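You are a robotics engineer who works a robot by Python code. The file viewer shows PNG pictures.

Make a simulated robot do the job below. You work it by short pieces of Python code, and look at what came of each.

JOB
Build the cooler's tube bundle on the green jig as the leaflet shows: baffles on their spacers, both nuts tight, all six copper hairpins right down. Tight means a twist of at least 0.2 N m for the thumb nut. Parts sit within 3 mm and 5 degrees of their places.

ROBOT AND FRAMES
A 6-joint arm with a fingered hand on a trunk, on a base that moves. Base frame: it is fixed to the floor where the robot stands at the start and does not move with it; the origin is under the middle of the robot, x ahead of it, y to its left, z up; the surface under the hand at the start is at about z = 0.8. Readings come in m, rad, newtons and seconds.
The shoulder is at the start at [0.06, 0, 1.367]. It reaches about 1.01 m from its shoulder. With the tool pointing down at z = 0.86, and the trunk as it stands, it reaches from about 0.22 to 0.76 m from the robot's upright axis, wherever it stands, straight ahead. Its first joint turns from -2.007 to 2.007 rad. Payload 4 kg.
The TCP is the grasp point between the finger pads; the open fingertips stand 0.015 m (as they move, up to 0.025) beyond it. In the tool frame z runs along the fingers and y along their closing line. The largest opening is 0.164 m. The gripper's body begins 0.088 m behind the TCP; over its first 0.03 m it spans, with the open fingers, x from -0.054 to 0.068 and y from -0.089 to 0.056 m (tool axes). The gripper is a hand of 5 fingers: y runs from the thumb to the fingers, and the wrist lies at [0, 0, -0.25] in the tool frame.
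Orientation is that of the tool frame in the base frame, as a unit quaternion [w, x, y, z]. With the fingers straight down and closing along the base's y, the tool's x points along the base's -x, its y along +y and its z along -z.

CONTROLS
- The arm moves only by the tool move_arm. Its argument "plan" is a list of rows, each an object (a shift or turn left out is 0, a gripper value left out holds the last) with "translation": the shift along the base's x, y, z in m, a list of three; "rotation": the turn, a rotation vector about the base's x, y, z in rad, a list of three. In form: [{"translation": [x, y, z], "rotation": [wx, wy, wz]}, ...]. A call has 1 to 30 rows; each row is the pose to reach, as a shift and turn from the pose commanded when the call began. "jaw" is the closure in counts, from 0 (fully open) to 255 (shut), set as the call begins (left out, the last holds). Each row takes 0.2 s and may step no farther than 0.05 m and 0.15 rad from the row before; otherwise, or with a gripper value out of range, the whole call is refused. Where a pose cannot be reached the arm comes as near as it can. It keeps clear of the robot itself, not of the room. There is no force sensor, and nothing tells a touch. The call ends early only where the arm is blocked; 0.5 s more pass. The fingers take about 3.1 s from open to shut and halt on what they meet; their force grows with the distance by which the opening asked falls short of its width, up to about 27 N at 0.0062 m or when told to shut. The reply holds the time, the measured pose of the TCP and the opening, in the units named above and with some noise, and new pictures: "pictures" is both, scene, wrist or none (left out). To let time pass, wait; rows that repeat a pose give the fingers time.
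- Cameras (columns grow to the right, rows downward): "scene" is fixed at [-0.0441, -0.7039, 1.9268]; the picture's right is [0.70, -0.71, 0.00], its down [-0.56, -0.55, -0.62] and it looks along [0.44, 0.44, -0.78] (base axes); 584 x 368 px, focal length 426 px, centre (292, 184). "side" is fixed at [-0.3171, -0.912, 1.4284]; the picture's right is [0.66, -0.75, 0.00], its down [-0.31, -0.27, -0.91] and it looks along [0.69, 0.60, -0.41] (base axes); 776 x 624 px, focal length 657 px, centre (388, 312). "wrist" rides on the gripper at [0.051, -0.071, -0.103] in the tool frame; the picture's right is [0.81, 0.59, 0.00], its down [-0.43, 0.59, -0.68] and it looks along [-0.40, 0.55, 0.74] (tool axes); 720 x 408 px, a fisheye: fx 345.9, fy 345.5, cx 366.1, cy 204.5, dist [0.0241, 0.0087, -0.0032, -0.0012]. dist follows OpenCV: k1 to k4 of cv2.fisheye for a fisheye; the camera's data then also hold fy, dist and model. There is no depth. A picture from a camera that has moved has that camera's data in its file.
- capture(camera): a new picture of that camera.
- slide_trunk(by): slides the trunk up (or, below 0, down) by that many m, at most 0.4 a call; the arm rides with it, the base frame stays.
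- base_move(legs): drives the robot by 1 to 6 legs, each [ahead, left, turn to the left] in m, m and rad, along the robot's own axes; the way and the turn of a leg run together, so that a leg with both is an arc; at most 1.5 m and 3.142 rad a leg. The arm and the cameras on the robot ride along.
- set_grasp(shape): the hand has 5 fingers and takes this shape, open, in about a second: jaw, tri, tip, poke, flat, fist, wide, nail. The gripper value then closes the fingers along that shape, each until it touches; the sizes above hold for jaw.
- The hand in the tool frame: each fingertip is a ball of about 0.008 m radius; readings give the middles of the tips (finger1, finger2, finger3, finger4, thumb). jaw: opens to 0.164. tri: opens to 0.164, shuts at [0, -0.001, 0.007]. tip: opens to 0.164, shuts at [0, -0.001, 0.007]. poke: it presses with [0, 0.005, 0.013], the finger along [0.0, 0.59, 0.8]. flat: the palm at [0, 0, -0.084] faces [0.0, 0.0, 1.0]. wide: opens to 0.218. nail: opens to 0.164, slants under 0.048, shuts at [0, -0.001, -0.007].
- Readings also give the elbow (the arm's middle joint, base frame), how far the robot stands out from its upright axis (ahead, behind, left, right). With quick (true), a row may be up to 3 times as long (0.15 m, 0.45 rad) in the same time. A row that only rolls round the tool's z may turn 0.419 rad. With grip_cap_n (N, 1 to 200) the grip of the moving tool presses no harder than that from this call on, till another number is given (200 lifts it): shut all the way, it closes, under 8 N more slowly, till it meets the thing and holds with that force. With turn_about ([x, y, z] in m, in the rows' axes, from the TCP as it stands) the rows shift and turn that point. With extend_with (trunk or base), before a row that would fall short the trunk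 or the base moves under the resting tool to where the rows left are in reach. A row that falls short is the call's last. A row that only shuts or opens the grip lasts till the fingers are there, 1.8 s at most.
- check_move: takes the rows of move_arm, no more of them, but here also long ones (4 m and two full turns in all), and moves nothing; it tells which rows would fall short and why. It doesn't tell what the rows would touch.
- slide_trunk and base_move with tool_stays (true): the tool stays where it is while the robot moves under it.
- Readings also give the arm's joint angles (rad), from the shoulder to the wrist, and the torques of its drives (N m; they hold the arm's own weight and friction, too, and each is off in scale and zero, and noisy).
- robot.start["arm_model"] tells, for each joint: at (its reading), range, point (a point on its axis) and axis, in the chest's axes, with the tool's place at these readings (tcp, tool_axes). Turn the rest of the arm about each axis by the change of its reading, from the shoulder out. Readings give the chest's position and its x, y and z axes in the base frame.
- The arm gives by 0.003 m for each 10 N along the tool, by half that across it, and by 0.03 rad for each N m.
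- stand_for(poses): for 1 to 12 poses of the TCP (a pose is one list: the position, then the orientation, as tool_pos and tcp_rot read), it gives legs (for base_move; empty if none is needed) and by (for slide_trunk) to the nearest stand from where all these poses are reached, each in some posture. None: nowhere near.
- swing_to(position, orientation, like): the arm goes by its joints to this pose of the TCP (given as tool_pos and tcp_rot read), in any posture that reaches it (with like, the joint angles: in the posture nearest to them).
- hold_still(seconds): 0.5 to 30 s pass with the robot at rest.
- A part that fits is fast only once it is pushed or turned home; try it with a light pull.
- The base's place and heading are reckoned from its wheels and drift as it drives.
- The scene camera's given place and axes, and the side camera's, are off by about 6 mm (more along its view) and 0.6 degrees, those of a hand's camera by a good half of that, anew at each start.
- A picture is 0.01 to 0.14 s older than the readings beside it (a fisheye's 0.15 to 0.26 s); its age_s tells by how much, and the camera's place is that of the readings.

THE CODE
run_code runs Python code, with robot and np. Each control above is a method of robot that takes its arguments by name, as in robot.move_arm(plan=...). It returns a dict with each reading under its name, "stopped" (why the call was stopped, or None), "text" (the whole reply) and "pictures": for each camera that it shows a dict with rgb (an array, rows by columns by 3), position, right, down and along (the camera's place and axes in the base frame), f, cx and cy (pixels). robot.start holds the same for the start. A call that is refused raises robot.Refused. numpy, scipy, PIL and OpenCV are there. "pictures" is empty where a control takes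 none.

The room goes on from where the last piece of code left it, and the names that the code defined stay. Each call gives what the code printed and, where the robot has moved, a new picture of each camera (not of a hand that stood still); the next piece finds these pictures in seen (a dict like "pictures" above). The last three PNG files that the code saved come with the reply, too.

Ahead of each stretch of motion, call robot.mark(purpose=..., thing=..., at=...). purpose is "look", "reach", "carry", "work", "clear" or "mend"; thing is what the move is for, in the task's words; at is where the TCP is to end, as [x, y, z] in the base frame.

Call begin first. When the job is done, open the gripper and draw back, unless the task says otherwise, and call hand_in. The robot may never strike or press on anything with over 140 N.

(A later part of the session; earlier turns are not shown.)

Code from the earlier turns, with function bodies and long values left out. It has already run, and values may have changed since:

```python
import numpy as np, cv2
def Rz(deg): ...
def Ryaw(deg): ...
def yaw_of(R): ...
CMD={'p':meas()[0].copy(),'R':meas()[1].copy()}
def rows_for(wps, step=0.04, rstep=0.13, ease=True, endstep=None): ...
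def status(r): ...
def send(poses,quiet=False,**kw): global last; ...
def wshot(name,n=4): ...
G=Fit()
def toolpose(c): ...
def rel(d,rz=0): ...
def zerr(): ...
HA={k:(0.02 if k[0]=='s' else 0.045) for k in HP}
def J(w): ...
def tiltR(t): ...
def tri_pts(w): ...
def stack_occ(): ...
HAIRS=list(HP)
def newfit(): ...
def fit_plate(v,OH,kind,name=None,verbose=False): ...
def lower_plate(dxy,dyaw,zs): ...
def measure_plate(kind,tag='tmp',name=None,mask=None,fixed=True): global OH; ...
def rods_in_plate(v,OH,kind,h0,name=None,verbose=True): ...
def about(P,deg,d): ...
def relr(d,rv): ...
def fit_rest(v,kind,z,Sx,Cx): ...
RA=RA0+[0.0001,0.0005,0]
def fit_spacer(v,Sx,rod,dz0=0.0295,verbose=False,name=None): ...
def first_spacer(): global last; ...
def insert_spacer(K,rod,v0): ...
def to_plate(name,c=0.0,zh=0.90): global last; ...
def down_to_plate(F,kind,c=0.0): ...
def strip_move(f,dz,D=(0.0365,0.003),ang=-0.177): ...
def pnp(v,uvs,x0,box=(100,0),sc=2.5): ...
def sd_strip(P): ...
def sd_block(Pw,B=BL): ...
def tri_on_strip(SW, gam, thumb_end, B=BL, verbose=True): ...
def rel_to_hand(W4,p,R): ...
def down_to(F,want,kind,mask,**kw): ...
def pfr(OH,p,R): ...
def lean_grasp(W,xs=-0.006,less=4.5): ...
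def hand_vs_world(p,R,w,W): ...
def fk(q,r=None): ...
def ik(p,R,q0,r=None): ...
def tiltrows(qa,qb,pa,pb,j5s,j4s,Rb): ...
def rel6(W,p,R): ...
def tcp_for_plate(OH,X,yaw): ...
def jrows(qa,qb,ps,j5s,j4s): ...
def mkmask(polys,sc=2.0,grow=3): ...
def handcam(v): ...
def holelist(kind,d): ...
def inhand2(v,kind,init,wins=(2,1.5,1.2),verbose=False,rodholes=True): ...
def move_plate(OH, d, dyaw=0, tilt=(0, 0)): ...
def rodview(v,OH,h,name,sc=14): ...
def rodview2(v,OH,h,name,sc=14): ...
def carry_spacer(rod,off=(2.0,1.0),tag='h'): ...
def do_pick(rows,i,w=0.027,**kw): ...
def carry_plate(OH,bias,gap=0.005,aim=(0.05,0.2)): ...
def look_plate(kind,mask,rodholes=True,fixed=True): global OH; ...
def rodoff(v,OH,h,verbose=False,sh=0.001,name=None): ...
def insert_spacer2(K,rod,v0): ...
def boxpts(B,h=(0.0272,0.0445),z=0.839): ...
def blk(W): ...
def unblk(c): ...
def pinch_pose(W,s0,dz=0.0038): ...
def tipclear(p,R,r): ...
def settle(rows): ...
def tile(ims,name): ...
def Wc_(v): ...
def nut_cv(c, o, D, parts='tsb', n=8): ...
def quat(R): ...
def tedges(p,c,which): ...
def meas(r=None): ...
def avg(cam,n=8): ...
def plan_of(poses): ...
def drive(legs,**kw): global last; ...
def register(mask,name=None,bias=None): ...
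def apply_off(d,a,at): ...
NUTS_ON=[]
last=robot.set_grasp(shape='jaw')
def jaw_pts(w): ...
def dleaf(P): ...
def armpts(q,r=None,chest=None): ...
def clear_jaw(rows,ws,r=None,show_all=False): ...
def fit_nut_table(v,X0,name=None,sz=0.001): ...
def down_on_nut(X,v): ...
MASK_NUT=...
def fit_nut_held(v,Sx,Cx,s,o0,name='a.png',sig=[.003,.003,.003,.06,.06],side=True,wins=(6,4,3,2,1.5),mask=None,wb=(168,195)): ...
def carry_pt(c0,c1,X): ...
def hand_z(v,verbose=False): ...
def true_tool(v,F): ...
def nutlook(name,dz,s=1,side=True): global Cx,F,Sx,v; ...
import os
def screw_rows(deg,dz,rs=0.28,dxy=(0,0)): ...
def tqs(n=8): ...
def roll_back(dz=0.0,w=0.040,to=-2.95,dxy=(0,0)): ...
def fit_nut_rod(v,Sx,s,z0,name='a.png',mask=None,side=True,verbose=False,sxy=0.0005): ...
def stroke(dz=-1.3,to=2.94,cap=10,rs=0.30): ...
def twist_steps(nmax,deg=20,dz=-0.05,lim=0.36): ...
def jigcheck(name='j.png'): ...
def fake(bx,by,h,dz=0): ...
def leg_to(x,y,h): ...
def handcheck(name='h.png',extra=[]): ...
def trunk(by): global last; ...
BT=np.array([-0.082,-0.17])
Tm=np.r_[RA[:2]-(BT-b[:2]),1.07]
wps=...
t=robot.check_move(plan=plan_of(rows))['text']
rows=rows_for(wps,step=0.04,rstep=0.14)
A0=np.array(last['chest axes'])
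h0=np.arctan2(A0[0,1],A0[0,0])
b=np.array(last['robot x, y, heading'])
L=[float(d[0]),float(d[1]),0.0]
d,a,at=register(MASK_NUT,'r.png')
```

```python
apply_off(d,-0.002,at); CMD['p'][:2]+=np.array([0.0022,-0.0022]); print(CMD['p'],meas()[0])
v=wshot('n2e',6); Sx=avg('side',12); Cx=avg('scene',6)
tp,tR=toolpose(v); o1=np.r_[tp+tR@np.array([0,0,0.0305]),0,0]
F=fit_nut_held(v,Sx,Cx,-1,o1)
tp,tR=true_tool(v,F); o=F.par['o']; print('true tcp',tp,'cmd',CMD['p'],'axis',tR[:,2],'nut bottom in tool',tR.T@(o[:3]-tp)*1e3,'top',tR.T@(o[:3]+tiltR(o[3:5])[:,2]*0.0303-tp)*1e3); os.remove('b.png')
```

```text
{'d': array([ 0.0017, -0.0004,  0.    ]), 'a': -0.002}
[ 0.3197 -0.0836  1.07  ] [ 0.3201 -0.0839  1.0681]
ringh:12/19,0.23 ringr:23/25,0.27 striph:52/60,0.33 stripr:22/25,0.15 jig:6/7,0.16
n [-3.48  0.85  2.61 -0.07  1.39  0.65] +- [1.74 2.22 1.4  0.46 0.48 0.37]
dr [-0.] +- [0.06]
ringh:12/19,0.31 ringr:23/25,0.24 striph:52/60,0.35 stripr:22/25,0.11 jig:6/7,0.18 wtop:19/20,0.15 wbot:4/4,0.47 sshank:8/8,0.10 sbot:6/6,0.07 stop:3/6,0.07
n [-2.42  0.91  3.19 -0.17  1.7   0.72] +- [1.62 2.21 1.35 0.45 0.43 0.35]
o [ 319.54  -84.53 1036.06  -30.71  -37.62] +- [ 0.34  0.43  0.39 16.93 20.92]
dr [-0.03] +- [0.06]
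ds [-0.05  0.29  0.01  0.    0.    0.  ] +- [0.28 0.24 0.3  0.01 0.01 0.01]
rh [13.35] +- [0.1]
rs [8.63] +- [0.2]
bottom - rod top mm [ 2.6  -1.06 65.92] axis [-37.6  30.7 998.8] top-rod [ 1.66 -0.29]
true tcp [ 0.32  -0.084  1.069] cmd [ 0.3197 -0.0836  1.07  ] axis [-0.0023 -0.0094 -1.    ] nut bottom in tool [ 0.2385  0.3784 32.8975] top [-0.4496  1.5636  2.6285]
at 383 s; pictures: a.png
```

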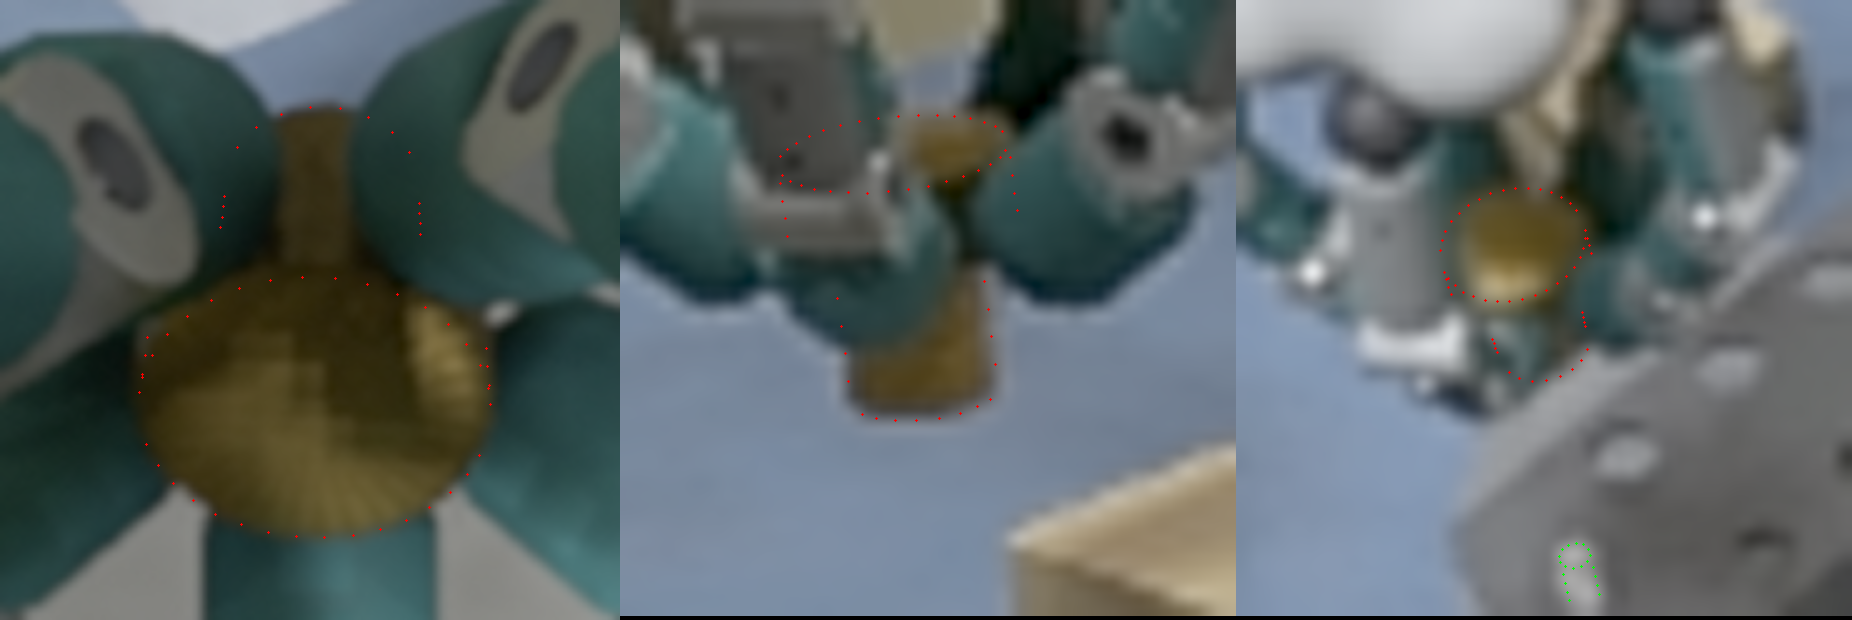

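```python
send(settle(rows_for([rel([-2.6,1.1,-48])+(0.022,),rel([-2.6,1.1,-63])+(0.01,)])))
F.par['o']=F.par['o']+np.array([-0.0026,0.0011,-0.060,0,0]); F.par['o'][3:]=0
nutlook('n2f',-2.0,s=-1)
```

```text
t 384.5 pos [ 0.3184 -0.0833  1.0051] yaw 92.15 err mm [ 1.4 -0.8 -1.9] rot mrad [-7.  -1.5 -1.3] w 0.0217 tq [-0.37, -11.82, -0.05, -4.8, -0.08, 0.05, 0.04] 
4,0.46 stripr:9/28,0.52 jig:6/7,0.20 wtop:19/20,0.15 wbot:4/4,0.19 sshank:8/8,0.06 sbot:6/6,0.11 stop:3/6,0.18
bottom - rod top mm [-0.26 -0.08  3.61] axis [-57.2  31.9 997.9] top-rod [-1.69  0.72]
true tcp [ 0.3166 -0.0829  1.0066] cmd [ 0.3171 -0.0825  1.007 ] axis [-0.0032 -0.0088 -1.    ]
gap to strip 17.15 nut bottom in tool [ 0.379  -0.1291 32.8479] top [-0.3855  1.6761  2.6113]
at 384 s; pictures: scene, wrist, side, a.png
```

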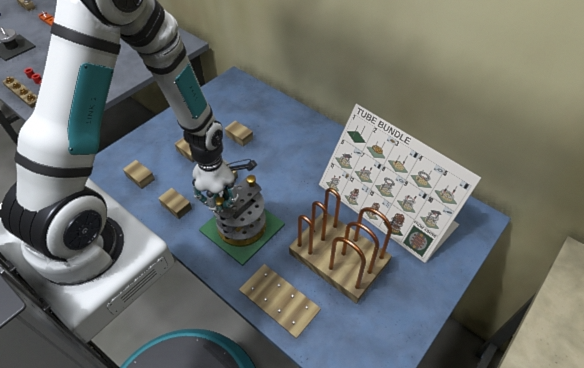

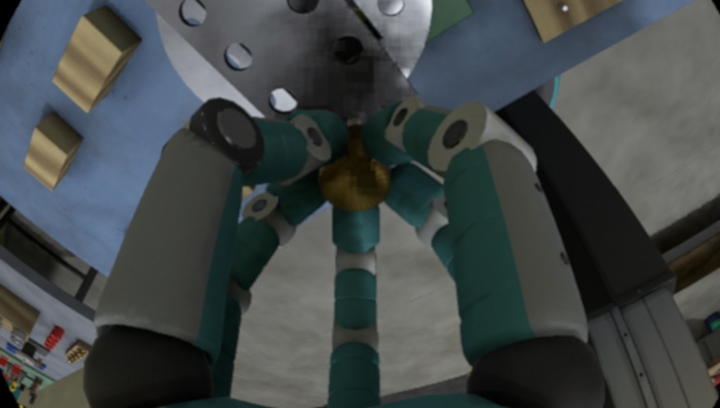

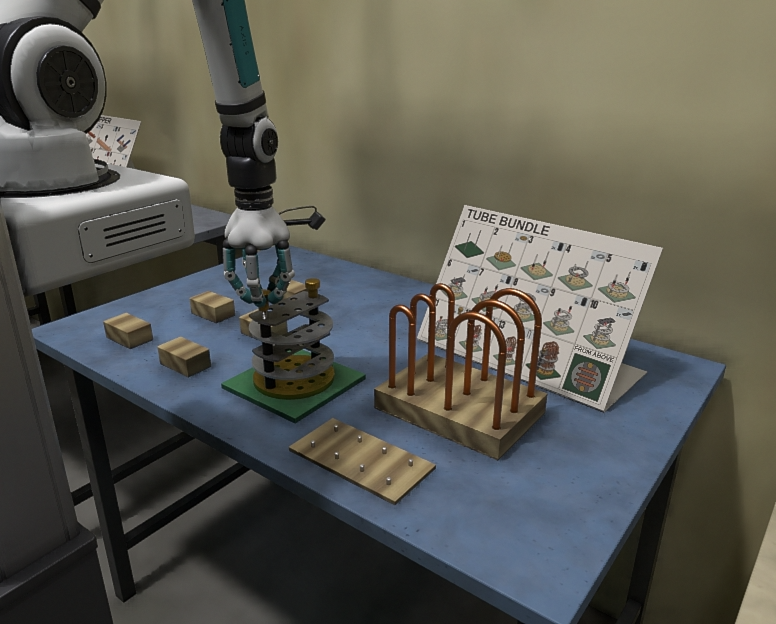

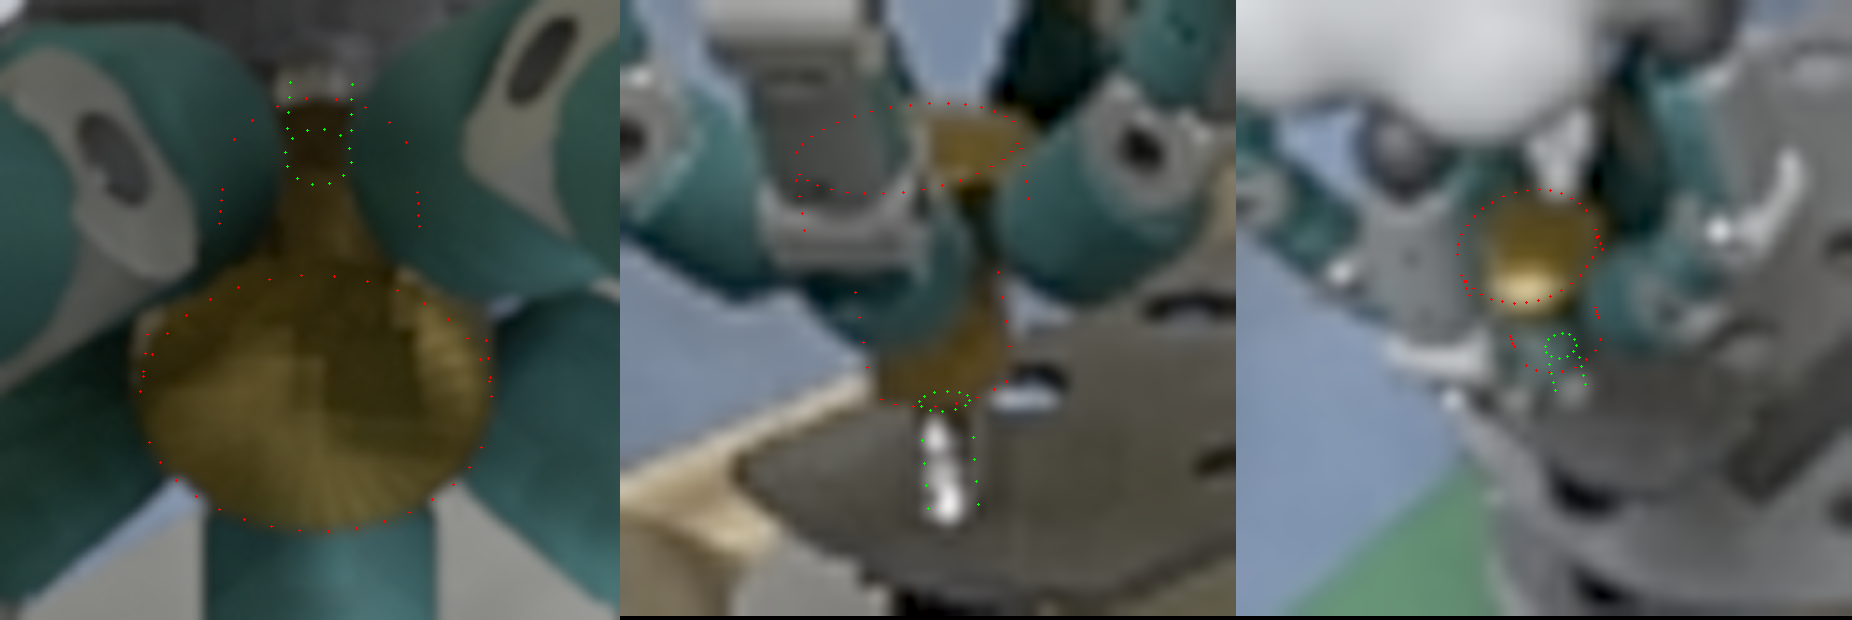

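```python
send(settle([rel([0.3,0,-3]),rel([0.3,0,-6.5]),rel([0.3,0,-9.5]),rel([0.3,0,-12.0])]))
print(zerr(),last['fingertips'])
F.par['o'][3:]=0; F.par['o'][2]-=0.009
nutlook('n2g',-2.0,s=-1)
```

```text
t 385.7 pos [ 0.3183 -0.0841  0.9932] yaw 92.15 err mm [ 1.  -1.6 -1.8] rot mrad [-5.6 -2.9 -1.3] w 0.0212 tq [-0.57, -11.37, -0.17, -4.14, -0.03, 0.14, -0.06] 
-1.8000000000001348 [[0.019, -0.0059, 0.0068], [0.012, 0.0148, 0.0066], [-0.011, 0.0153, 0.0061], [-0.0176, -0.0059, 0.0065], [-0.0002, -0.0182, 0.007]]
6,0.23 stripr:9/29,0.95 jig:4/6,0.08 wtop:19/20,0.11 wbot:2/4,0.25 sshank:8/8,0.23 sbot:6/6,0.74 stop:4/6,0.15
bottom - rod top mm [ 0.63 -0.2  -7.75] axis [-49.5  21.3 998.5] top-rod [-0.61  0.33]
true tcp [ 0.3172 -0.0829  0.9947] cmd [ 0.3174 -0.0825  0.995 ] axis [-0.0014 -0.0076 -1.    ]
gap to strip 5.79 nut bottom in tool [ 0.5339 -0.3888 32.3573] top [0.0635 1.1388 2.0995]
at 386 s; pictures: scene, wrist, side, a.png
```

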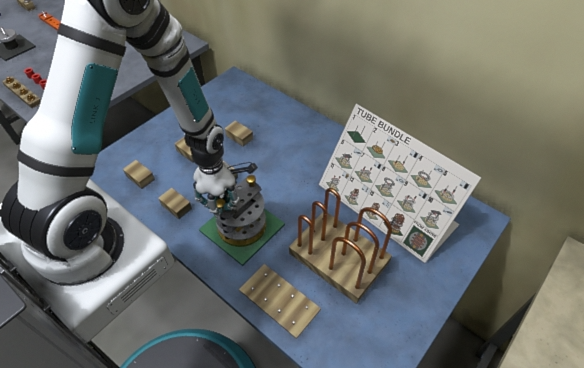

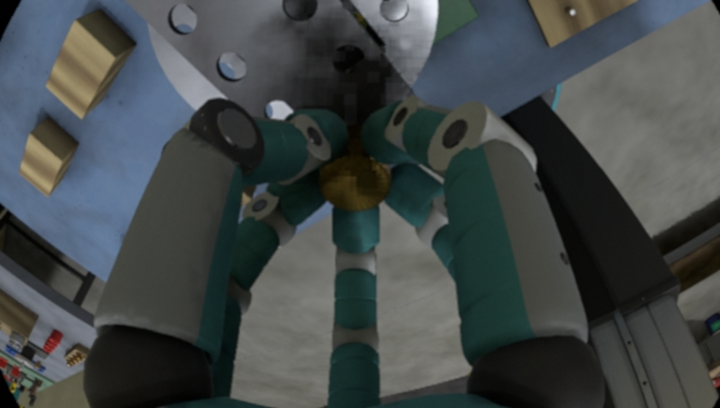

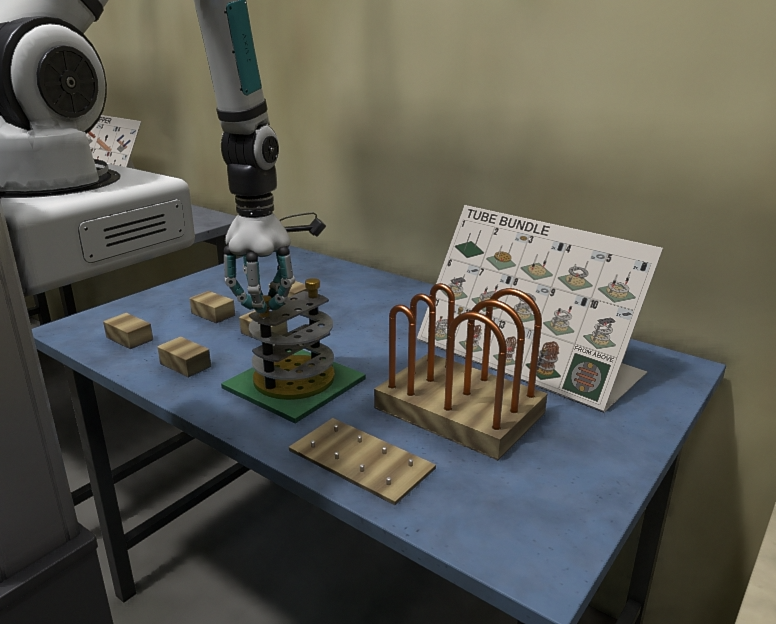

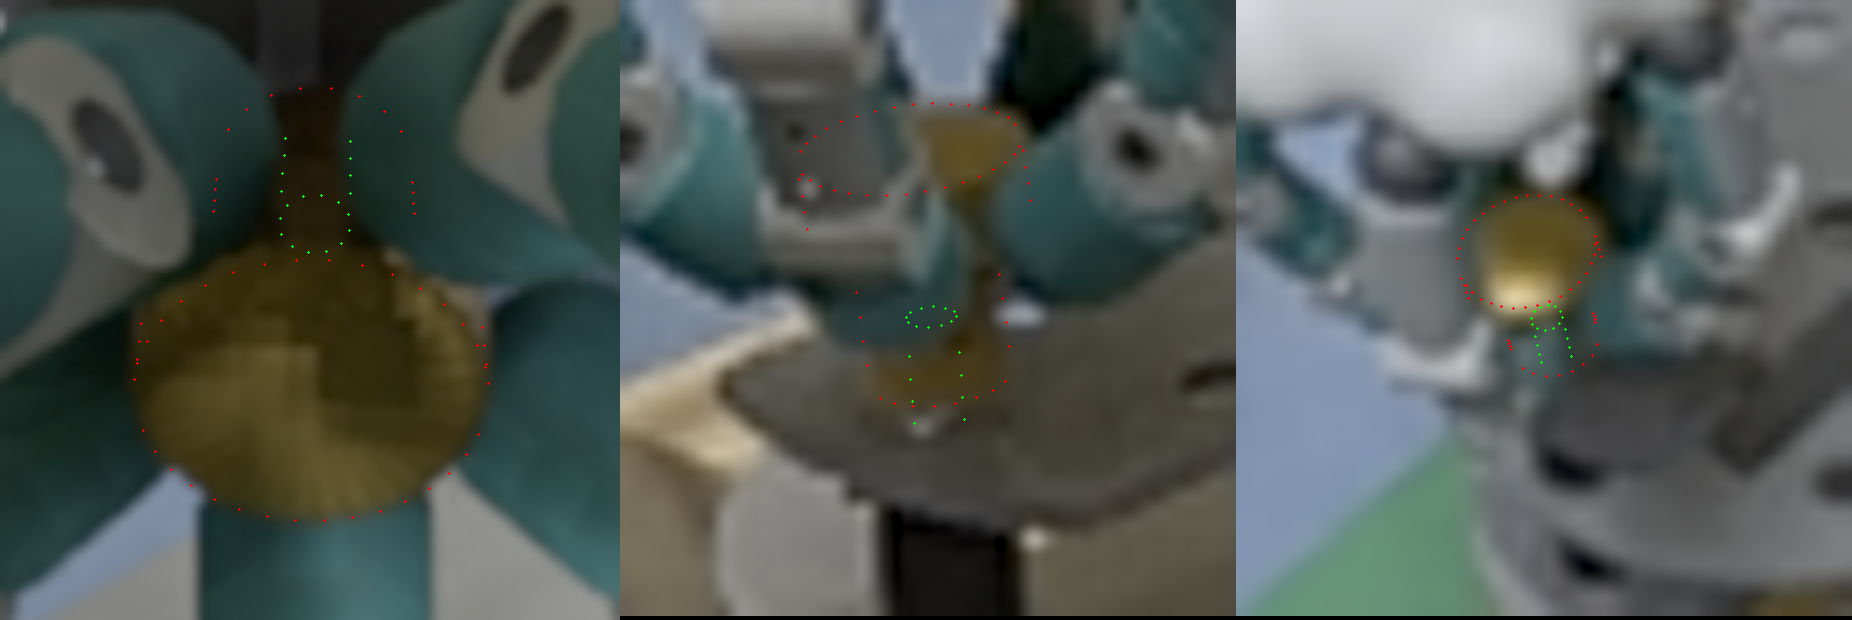

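```python
robot.mark(purpose='work',thing='second thumb nut',at=[float(x) for x in CMD['p']+[0,0,-0.007]])
deg=np.degrees(last['joint angles'][6]-2.94); rows=screw_rows(deg,-1.3,rs=0.30)
rows=[(p+[0,0,-0.0009*min(1,(k+1)/5)],R) for k,(p,R) in enumerate(rows)]
send(rows); print(last['fingertips'],last['joint angles'])
roll_back(dz=0.0)
v=wshot('n2h',6); Sx=avg('side',16)
F=fit_nut_rod(v,Sx,-1,0.9614)
```

```text
t 390.3 pos [ 0.3182 -0.0842  0.9925] yaw 116.96 err mm [ 0.9 -1.7 -0.3] rot mrad [-3.8 -2.4 -3.6] w 0.0221 tq [-0.84, -10.51, -0.38, -0.67, -0.1, 0.91, -0.03] 
[[0.0174, -0.0057, 0.0058], [0.012, 0.0148, 0.0066], [-0.011, 0.0153, 0.0061], [-0.0176, -0.0059, 0.0065], [-0.0001, -0.0186, 0.0061]] [-0.161, 0.613, 0.0, 2.347, -0.014, 0.18, 2.92]
t 395.2 pos [ 0.3177 -0.084   0.9913] yaw 93.61 err mm [ 0.4 -1.5 -1.5] rot mrad [-9.8 -1.7  2.1] w 0.0397 tq [0.67, -11.65, -0.72, -4.33, -0.11, -0.07, 0.0] 
gap 4.51 top 0.9915 nut-rod [ 0.21 -0.09] tcp-nut top [0.66 0.3  0.32] true-cmd [ 0.45 -0.79 -1.01]
at 395 s; pictures: scene, wrist, side, a.png
```

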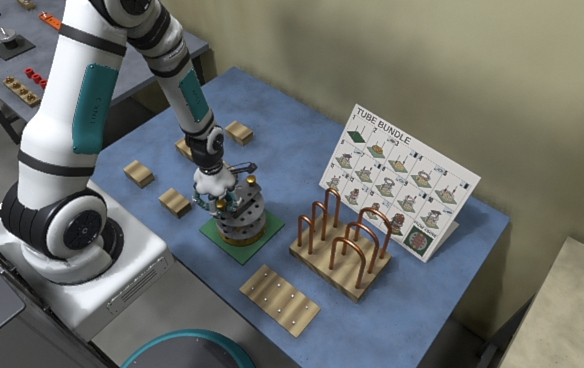

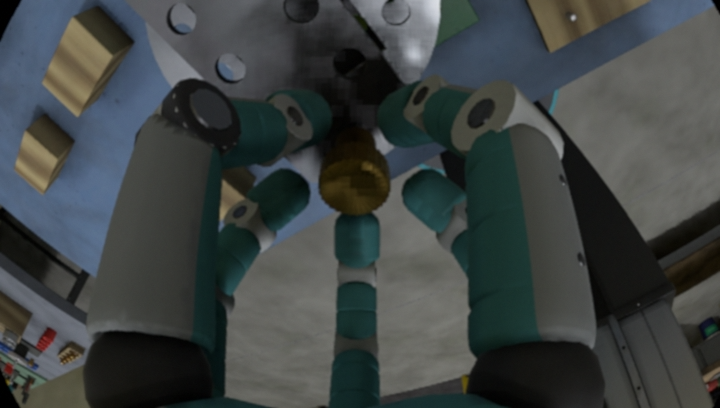

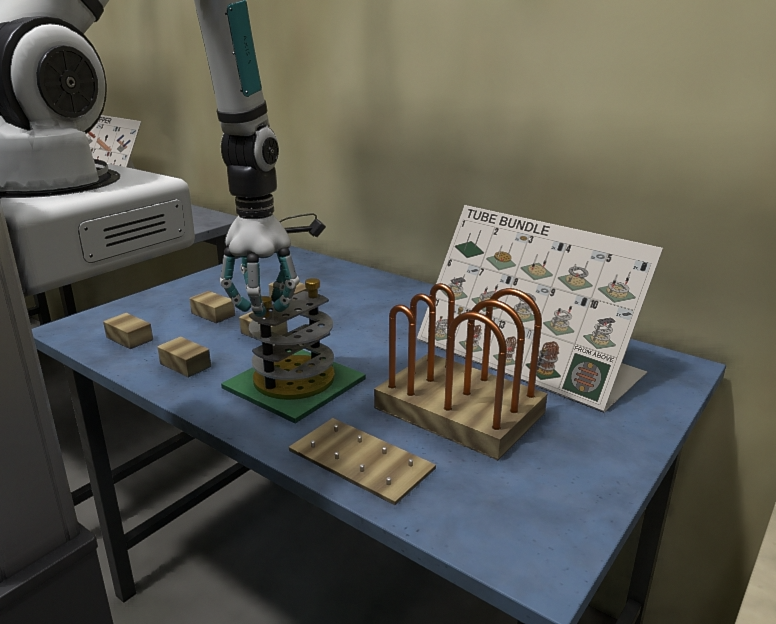

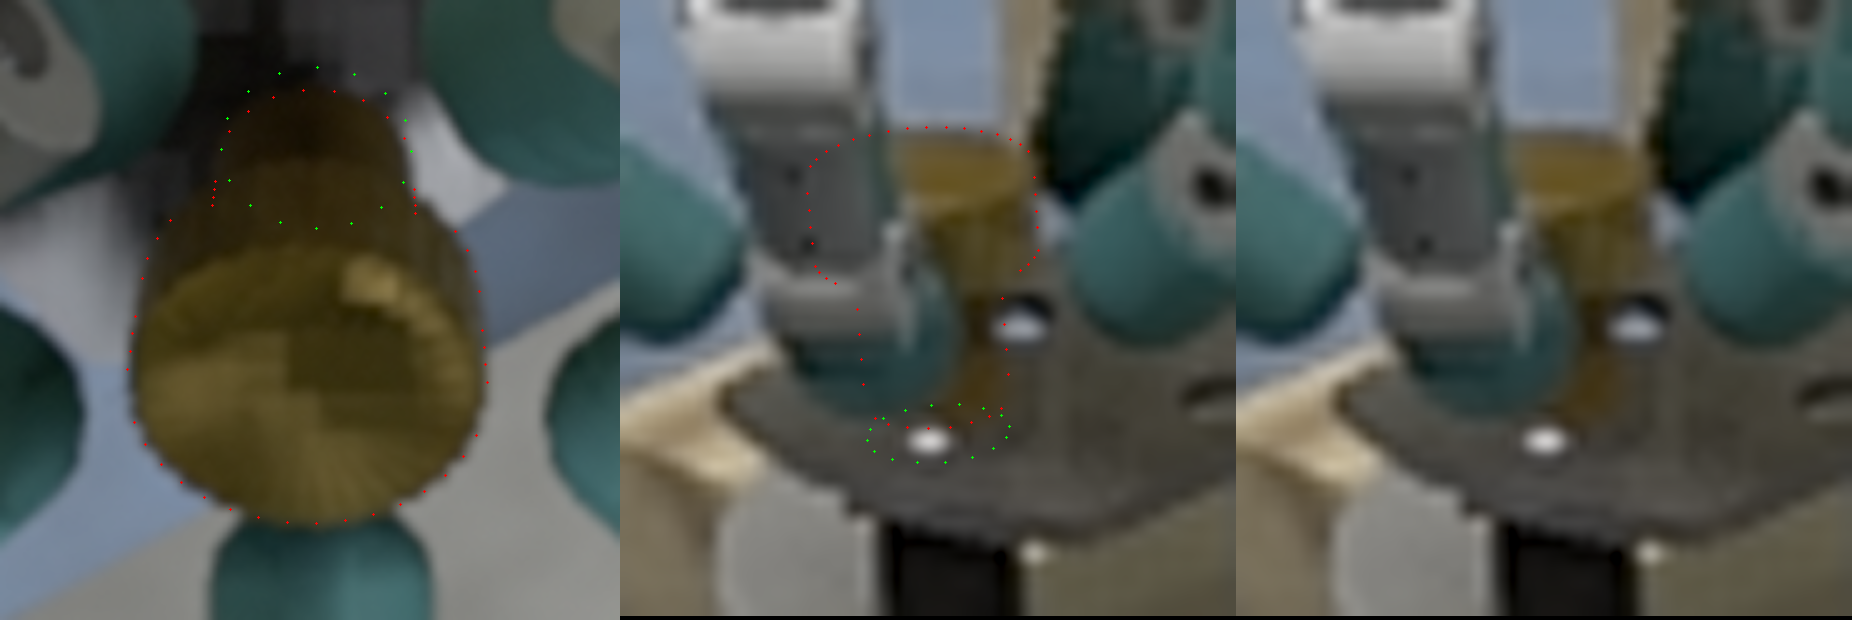

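```python
for k in range(3):
    if F.par['o'][2]-0.9566<0.0021: break
    r=stroke(-1.35)
    roll_back(dz=0.0)
    v=wshot('n2i%d'%k,6); Sx=avg('side',16)
    F=fit_nut_rod(v,Sx,-1,F.par['o'][2]-0.0013)
```

```text
t 400.9 pos [ 0.3189 -0.0842  0.9905] yaw 117.62 err mm [ 1.6 -1.7 -1. ] rot mrad [-2.1 -3.4 -2. ] w 0.0211 tq [0.21, -11.53, -0.49, -1.42, -0.16, 0.82, -0.01] 
[[0.0174, -0.0063, 0.0057], [0.0104, 0.0144, 0.0071], [-0.0107, 0.0154, 0.0057], [-0.0185, -0.0045, 0.0071], [0.0007, -0.0177, 0.0069]] [-0.159, 0.62, 0.0, 2.344, -0.014, 0.175, 2.908]
t 405.9 pos [ 0.3164 -0.0836  0.9904] yaw 93.45 err mm [-0.9 -1.1 -1.1] rot mrad [-9.9 -1.7  1.3] w 0.0386 tq [-0.86, -11.09, -0.31, -4.3, 0.04, 0.15, -0.03] 
gap 3.25 top 0.9902 nut-rod [ 0.42 -0.21] tcp-nut top [-1.08  1.65 -0.19] true-cmd [-1.09  0.44 -1.46]
t 411.5 pos [ 0.3179 -0.0837  0.9889] yaw 118.29 err mm [ 0.6 -1.2 -1.2] rot mrad [-11.   -2.8  -4.3] w 0.0209 tq [-0.75, -11.92, -0.64, -4.07, -0.1, 0.26, -0.09] 
[[0.0174, -0.0061, 0.0075], [0.0113, 0.0148, 0.0069], [-0.0102, 0.014, 0.0053], [-0.0189, -0.0048, 0.0069], [-0.0004, -0.0194, 0.0069]] [-0.164, 0.625, 0.0, 2.342, -0.045, 0.173, 2.934]
t 416.2 pos [ 0.3177 -0.0836  0.9892] yaw 95.72 err mm [ 0.4 -1.1 -0.9] rot mrad [-6.9 -4.6  1. ] w 0.0407 tq [-0.78, -12.2, -1.0, -4.66, 0.05, 0.04, -0.06] 
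gap 1.94 top 0.9889 nut-rod [ 0.02 -0.51] tcp-nut top [-1.31  0.38 -0.34] true-cmd [-1.71 -1.13 -1.52]
at 416 s; pictures: scene, wrist, side, a.png
```

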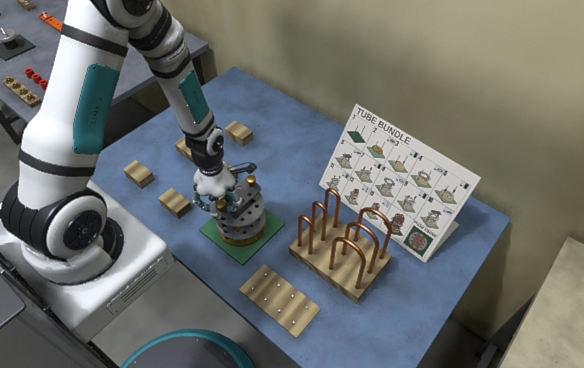

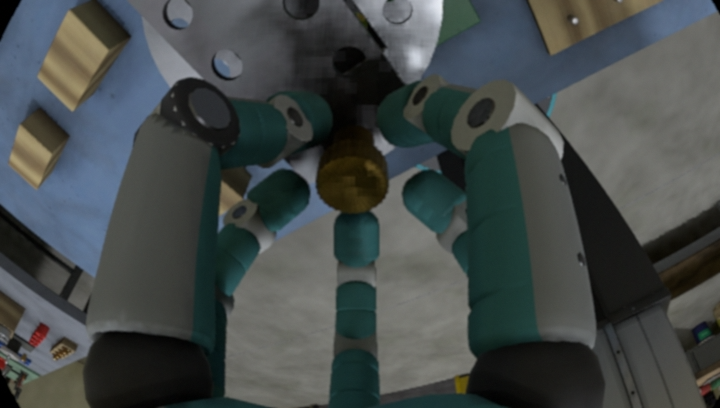

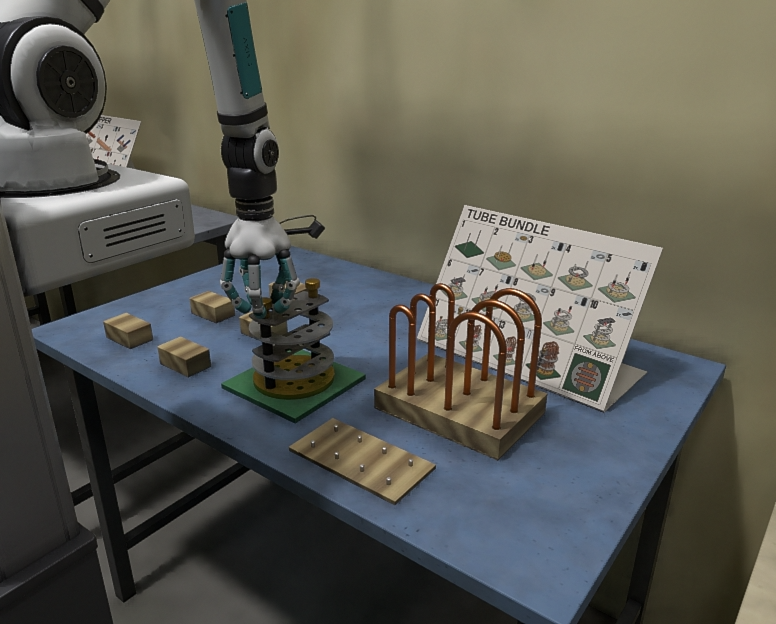

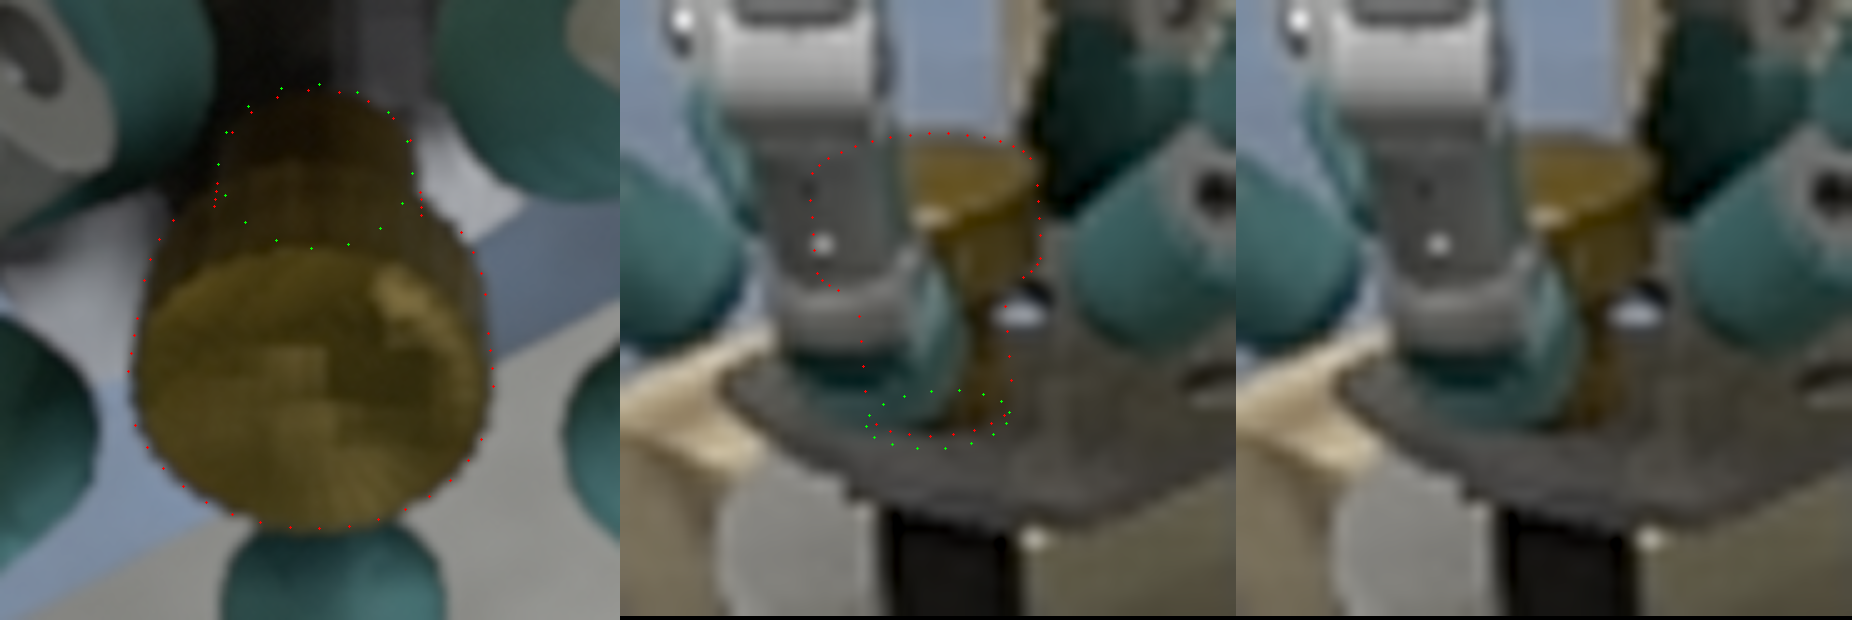

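```python
r=stroke(-1.3)
roll_back(dz=0.3,dxy=(0.5,0))
v=wshot('n2j',6); Sx=avg('side',16)
F=fit_nut_rod(v,Sx,-1,F.par['o'][2]-0.0013)
```

```text
t 421.6 pos [ 0.3179 -0.0836  0.9869] yaw 116.86 err mm [ 0.6 -1.1 -1.9] rot mrad [-8.2 -2.  -1.3] w 0.0242 tq [-0.81, -12.03, -0.47, -3.18, -0.07, 0.38, 0.01] 
[[0.0178, -0.0051, 0.006], [0.01, 0.0152, 0.0058], [-0.0103, 0.0158, 0.0059], [-0.0182, -0.0049, 0.0055], [0.0, -0.0205, 0.0061]] [-0.164, 0.63, 0.0, 2.34, -0.052, 0.169, 2.962]
t 426.4 pos [ 0.3171 -0.0835  0.9874] yaw 95.89 err mm [-0.7 -1.  -1.7] rot mrad [-8.5 -0.4  3.8] w 0.0419 tq [0.76, -12.56, -0.34, -3.88, 0.02, 0.12, -0.14] 
gap 0.65 top 0.9876 nut-rod [ 0.31 -0.32] tcp-nut top [-0.83  0.42 -0.7 ] true-cmd [-1.44 -0.91 -2.21]
at 426 s; pictures: scene, wrist, side, a.png
```

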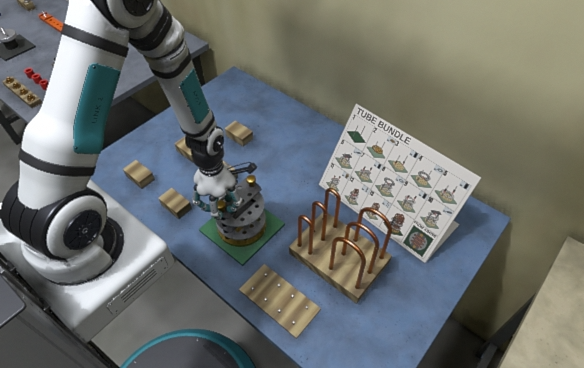

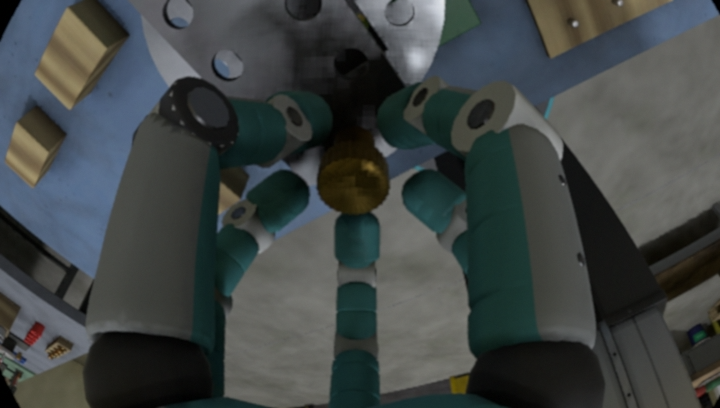

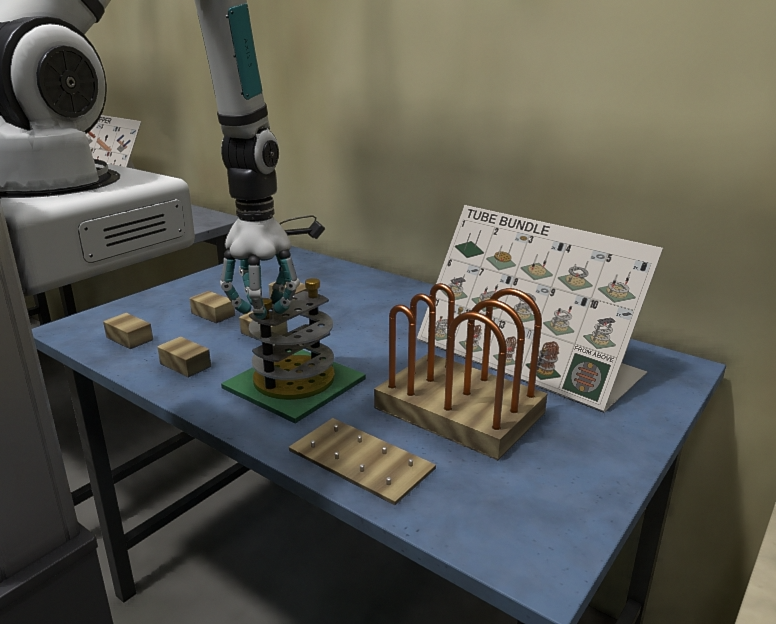

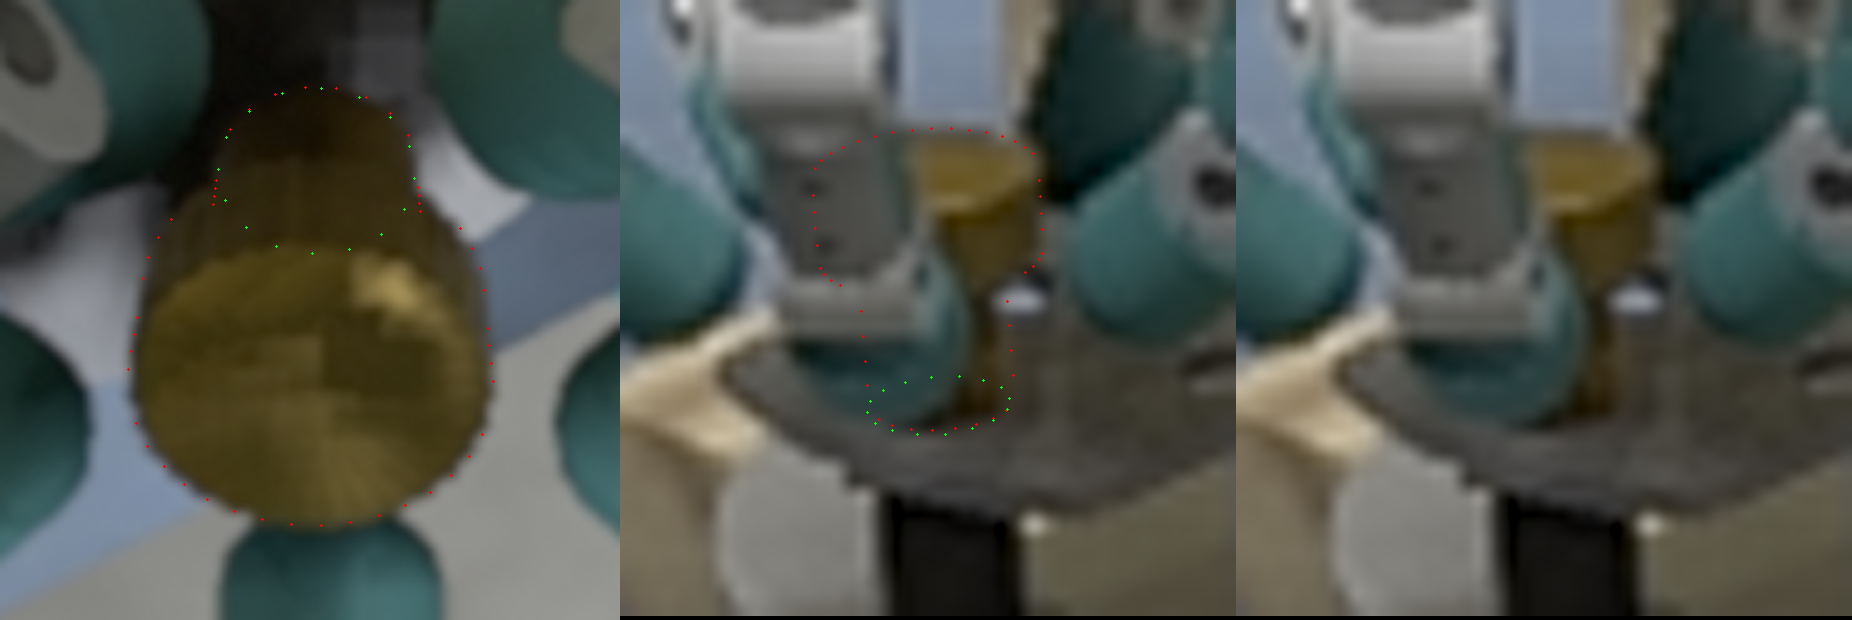

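```python
r=send([(CMD['p'].copy(),CMD['R'].copy())]+screw_rows(-110,-0.3,rs=0.30),jaw=255,grip_cap_n=20)
print(r['fingertips'])
for k in range(8):
    tq=last['joint torques'][6]
    if tq>0.42: break
    deg=35 if tq<0.1 else (22 if tq<0.3 else 14)
    twist_steps(1,deg=deg,dz=-0.08 if tq<0.1 else 0)
```

```text
t 429.3 pos [ 0.3185 -0.0833  0.9861] yaw -14.59 err mm [ 0.7 -0.8 -2.7] rot mrad [ 2.7  5.7 -4.5] w 0.0242 tq [1.23, -12.31, -0.21, -3.27, -0.07, 0.49, 0.0] 
[[0.0172, -0.0052, 0.0063], [0.0104, 0.0137, 0.0062], [-0.0099, 0.0155, 0.0062], [-0.0174, -0.0059, 0.0059], [-0.0001, -0.0187, 0.0044]]
t 430.2 pos [ 0.3189 -0.0834  0.986 ] yaw -49.30 err mm [ 1.1 -0.9 -2.7] rot mrad [5.3 2.  0.6] w 0.0242 tq [0.46, -11.22, -0.18, -2.09, 0.16, 0.99, 0.02] 
   j6 -0.51 tq6 0.02 tip az [ -18.   53.  123. -165.  -90.] r [18.3 17.2 18.4 17.  18.7] z [5.6 6.2 6.2 6.  4.4]
t 431.0 pos [ 0.3194 -0.0834  0.9858] yaw -84.28 err mm [ 1.6 -0.9 -2.8] rot mrad [ 4.3 -1.2  1. ] w 0.0246 tq [-1.08, -11.99, -0.64, -0.44, 0.29, 1.18, 0.09] 
   j6 0.11 tq6 0.09 tip az [ -26.   44.  116. -171.  -90.] r [18.3 17.7 18.1 17.9 18.7] z [5.7 5.5 5.9 5.8 4.4]
t 431.9 pos [ 0.3195 -0.0837  0.9856] yaw -118.93 err mm [ 1.7 -1.2 -3. ] rot mrad [ 4.8 -4.2  7. ] w 0.0248 tq [-1.24, -11.03, 0.09, -0.69, 0.58, 1.17, 0.26] 
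   j6 0.70 tq6 0.26 tip az [ -26.   46.  121. -169.  -90.] r [18.3 16.9 17.9 18.2 18.7] z [5.7 6.1 7.3 5.  4.4]
t 432.8 pos [ 0.3179 -0.0848  0.9861] yaw -140.60 err mm [ 0.1 -2.3 -2.5] rot mrad [ 7.  -1.8 12.8] w 0.0248 tq [-0.56, -11.95, -0.13, -1.21, 0.65, 1.46, 0.48] 
   j6 1.07 tq6 0.48 tip az [ -26.   46.  121. -168.  -90.] r [18.3 16.9 17.9 18.7 18.7] z [5.7 6.1 7.3 4.3 4.4]
at 433 s; pictures: scene, wrist, side
```

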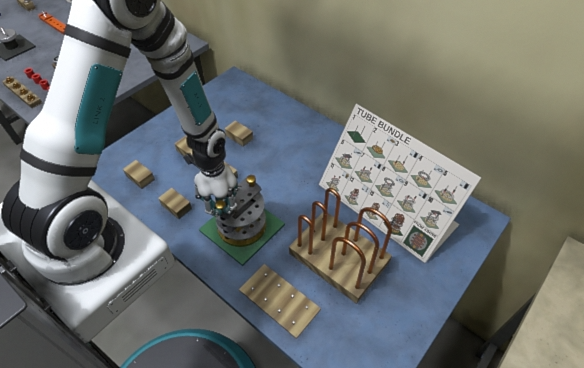

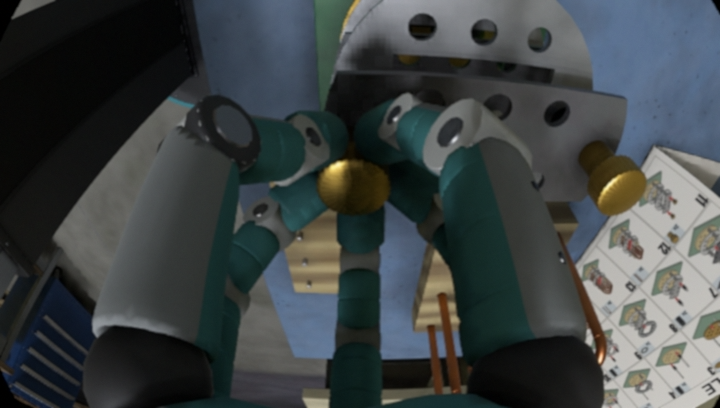

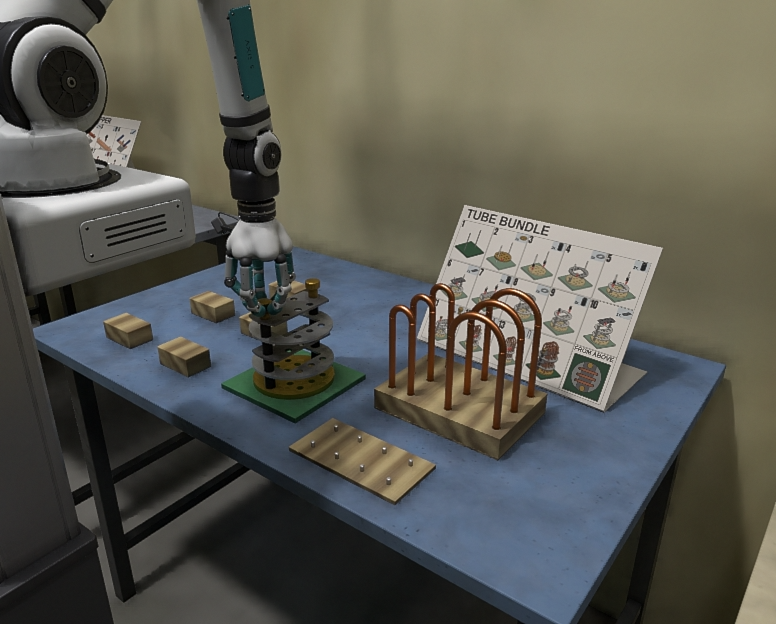

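```python
psi0=yaw_of(CMD['R']); up=CMD['p']+[0.012,-0.018,0.062]
robot.mark(purpose='clear',thing='second thumb nut',at=[float(x) for x in up])
rows=[(CMD['p'].copy(),CMD['R'].copy())]+rows_for([(CMD['p']+[0,0,0.025],Ryaw(psi0+6),0.02),(up,Ryaw(psi0+20))],step=0.03,rstep=0.14)
send(rows,jaw=J(0.05)); NUTS_ON.append(-1)
last=robot.set_grasp(shape='tri'); status(last); print(last['fingertips'])
print({k:G.par[k] for k in HAIRS},HA,G.par['hr'],G.par['d'],G.par['ds'])
```

```text
t 435.3 pos [ 0.3305 -0.1021  1.0482] yaw -121.39 err mm [ 0.6 -1.6 -2.4] rot mrad [ 7.2 -0.6 -1. ] w 0.0506 tq [-0.16, -11.14, 0.02, -5.23, -0.06, 0.09, 0.04] 
t 436.2 pos [ 0.3306 -0.1019  1.0479] yaw -121.45 err mm [ 0.7 -1.4 -2.7] rot mrad [ 4.5  0.2 -2. ] w 0.1592 tq [0.21, -10.78, -0.77, -5.39, -0.03, 0.1, 0.03] 
[[0.1107, -0.0359, -0.0081], [0.052, 0.0722, 0.0066], [-0.0518, 0.0718, 0.0068], [-0.1027, -0.0327, -0.0032], [-0.0007, -0.0894, 0.0072]]
{'s1': array([ 0.4403, -0.2865,  0.973 ,  0.0645, -0.0009, -0.0014]), 's2': array([ 0.5001, -0.2827,  0.9732,  0.0657, -0.    , -0.0001]), 's3': array([ 0.5602, -0.2787,  0.9732,  0.0651,  0.0007,  0.0011]), 'l1': array([ 0.4497, -0.4262,  0.9731,  0.067 , -0.0003,  0.    ]), 'l2': array([ 0.5102, -0.422 ,  0.9728,  0.0679, -0.001 ,  0.0018]), 'l3': array([ 0.5702, -0.4181,  0.9731,  0.0646,  0.0007,  0.0008])} {'s1': 0.02, 's2': 0.02, 's3': 0.02, 'l1': 0.045, 'l2': 0.045, 'l3': 0.045} [0.0055] [0.06   0.03   0.02   0.0449 0.0039 0.0064 0.0751 0.0326] [0.0039 0.0062]
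at 436 s; pictures: scene, wrist, side
```

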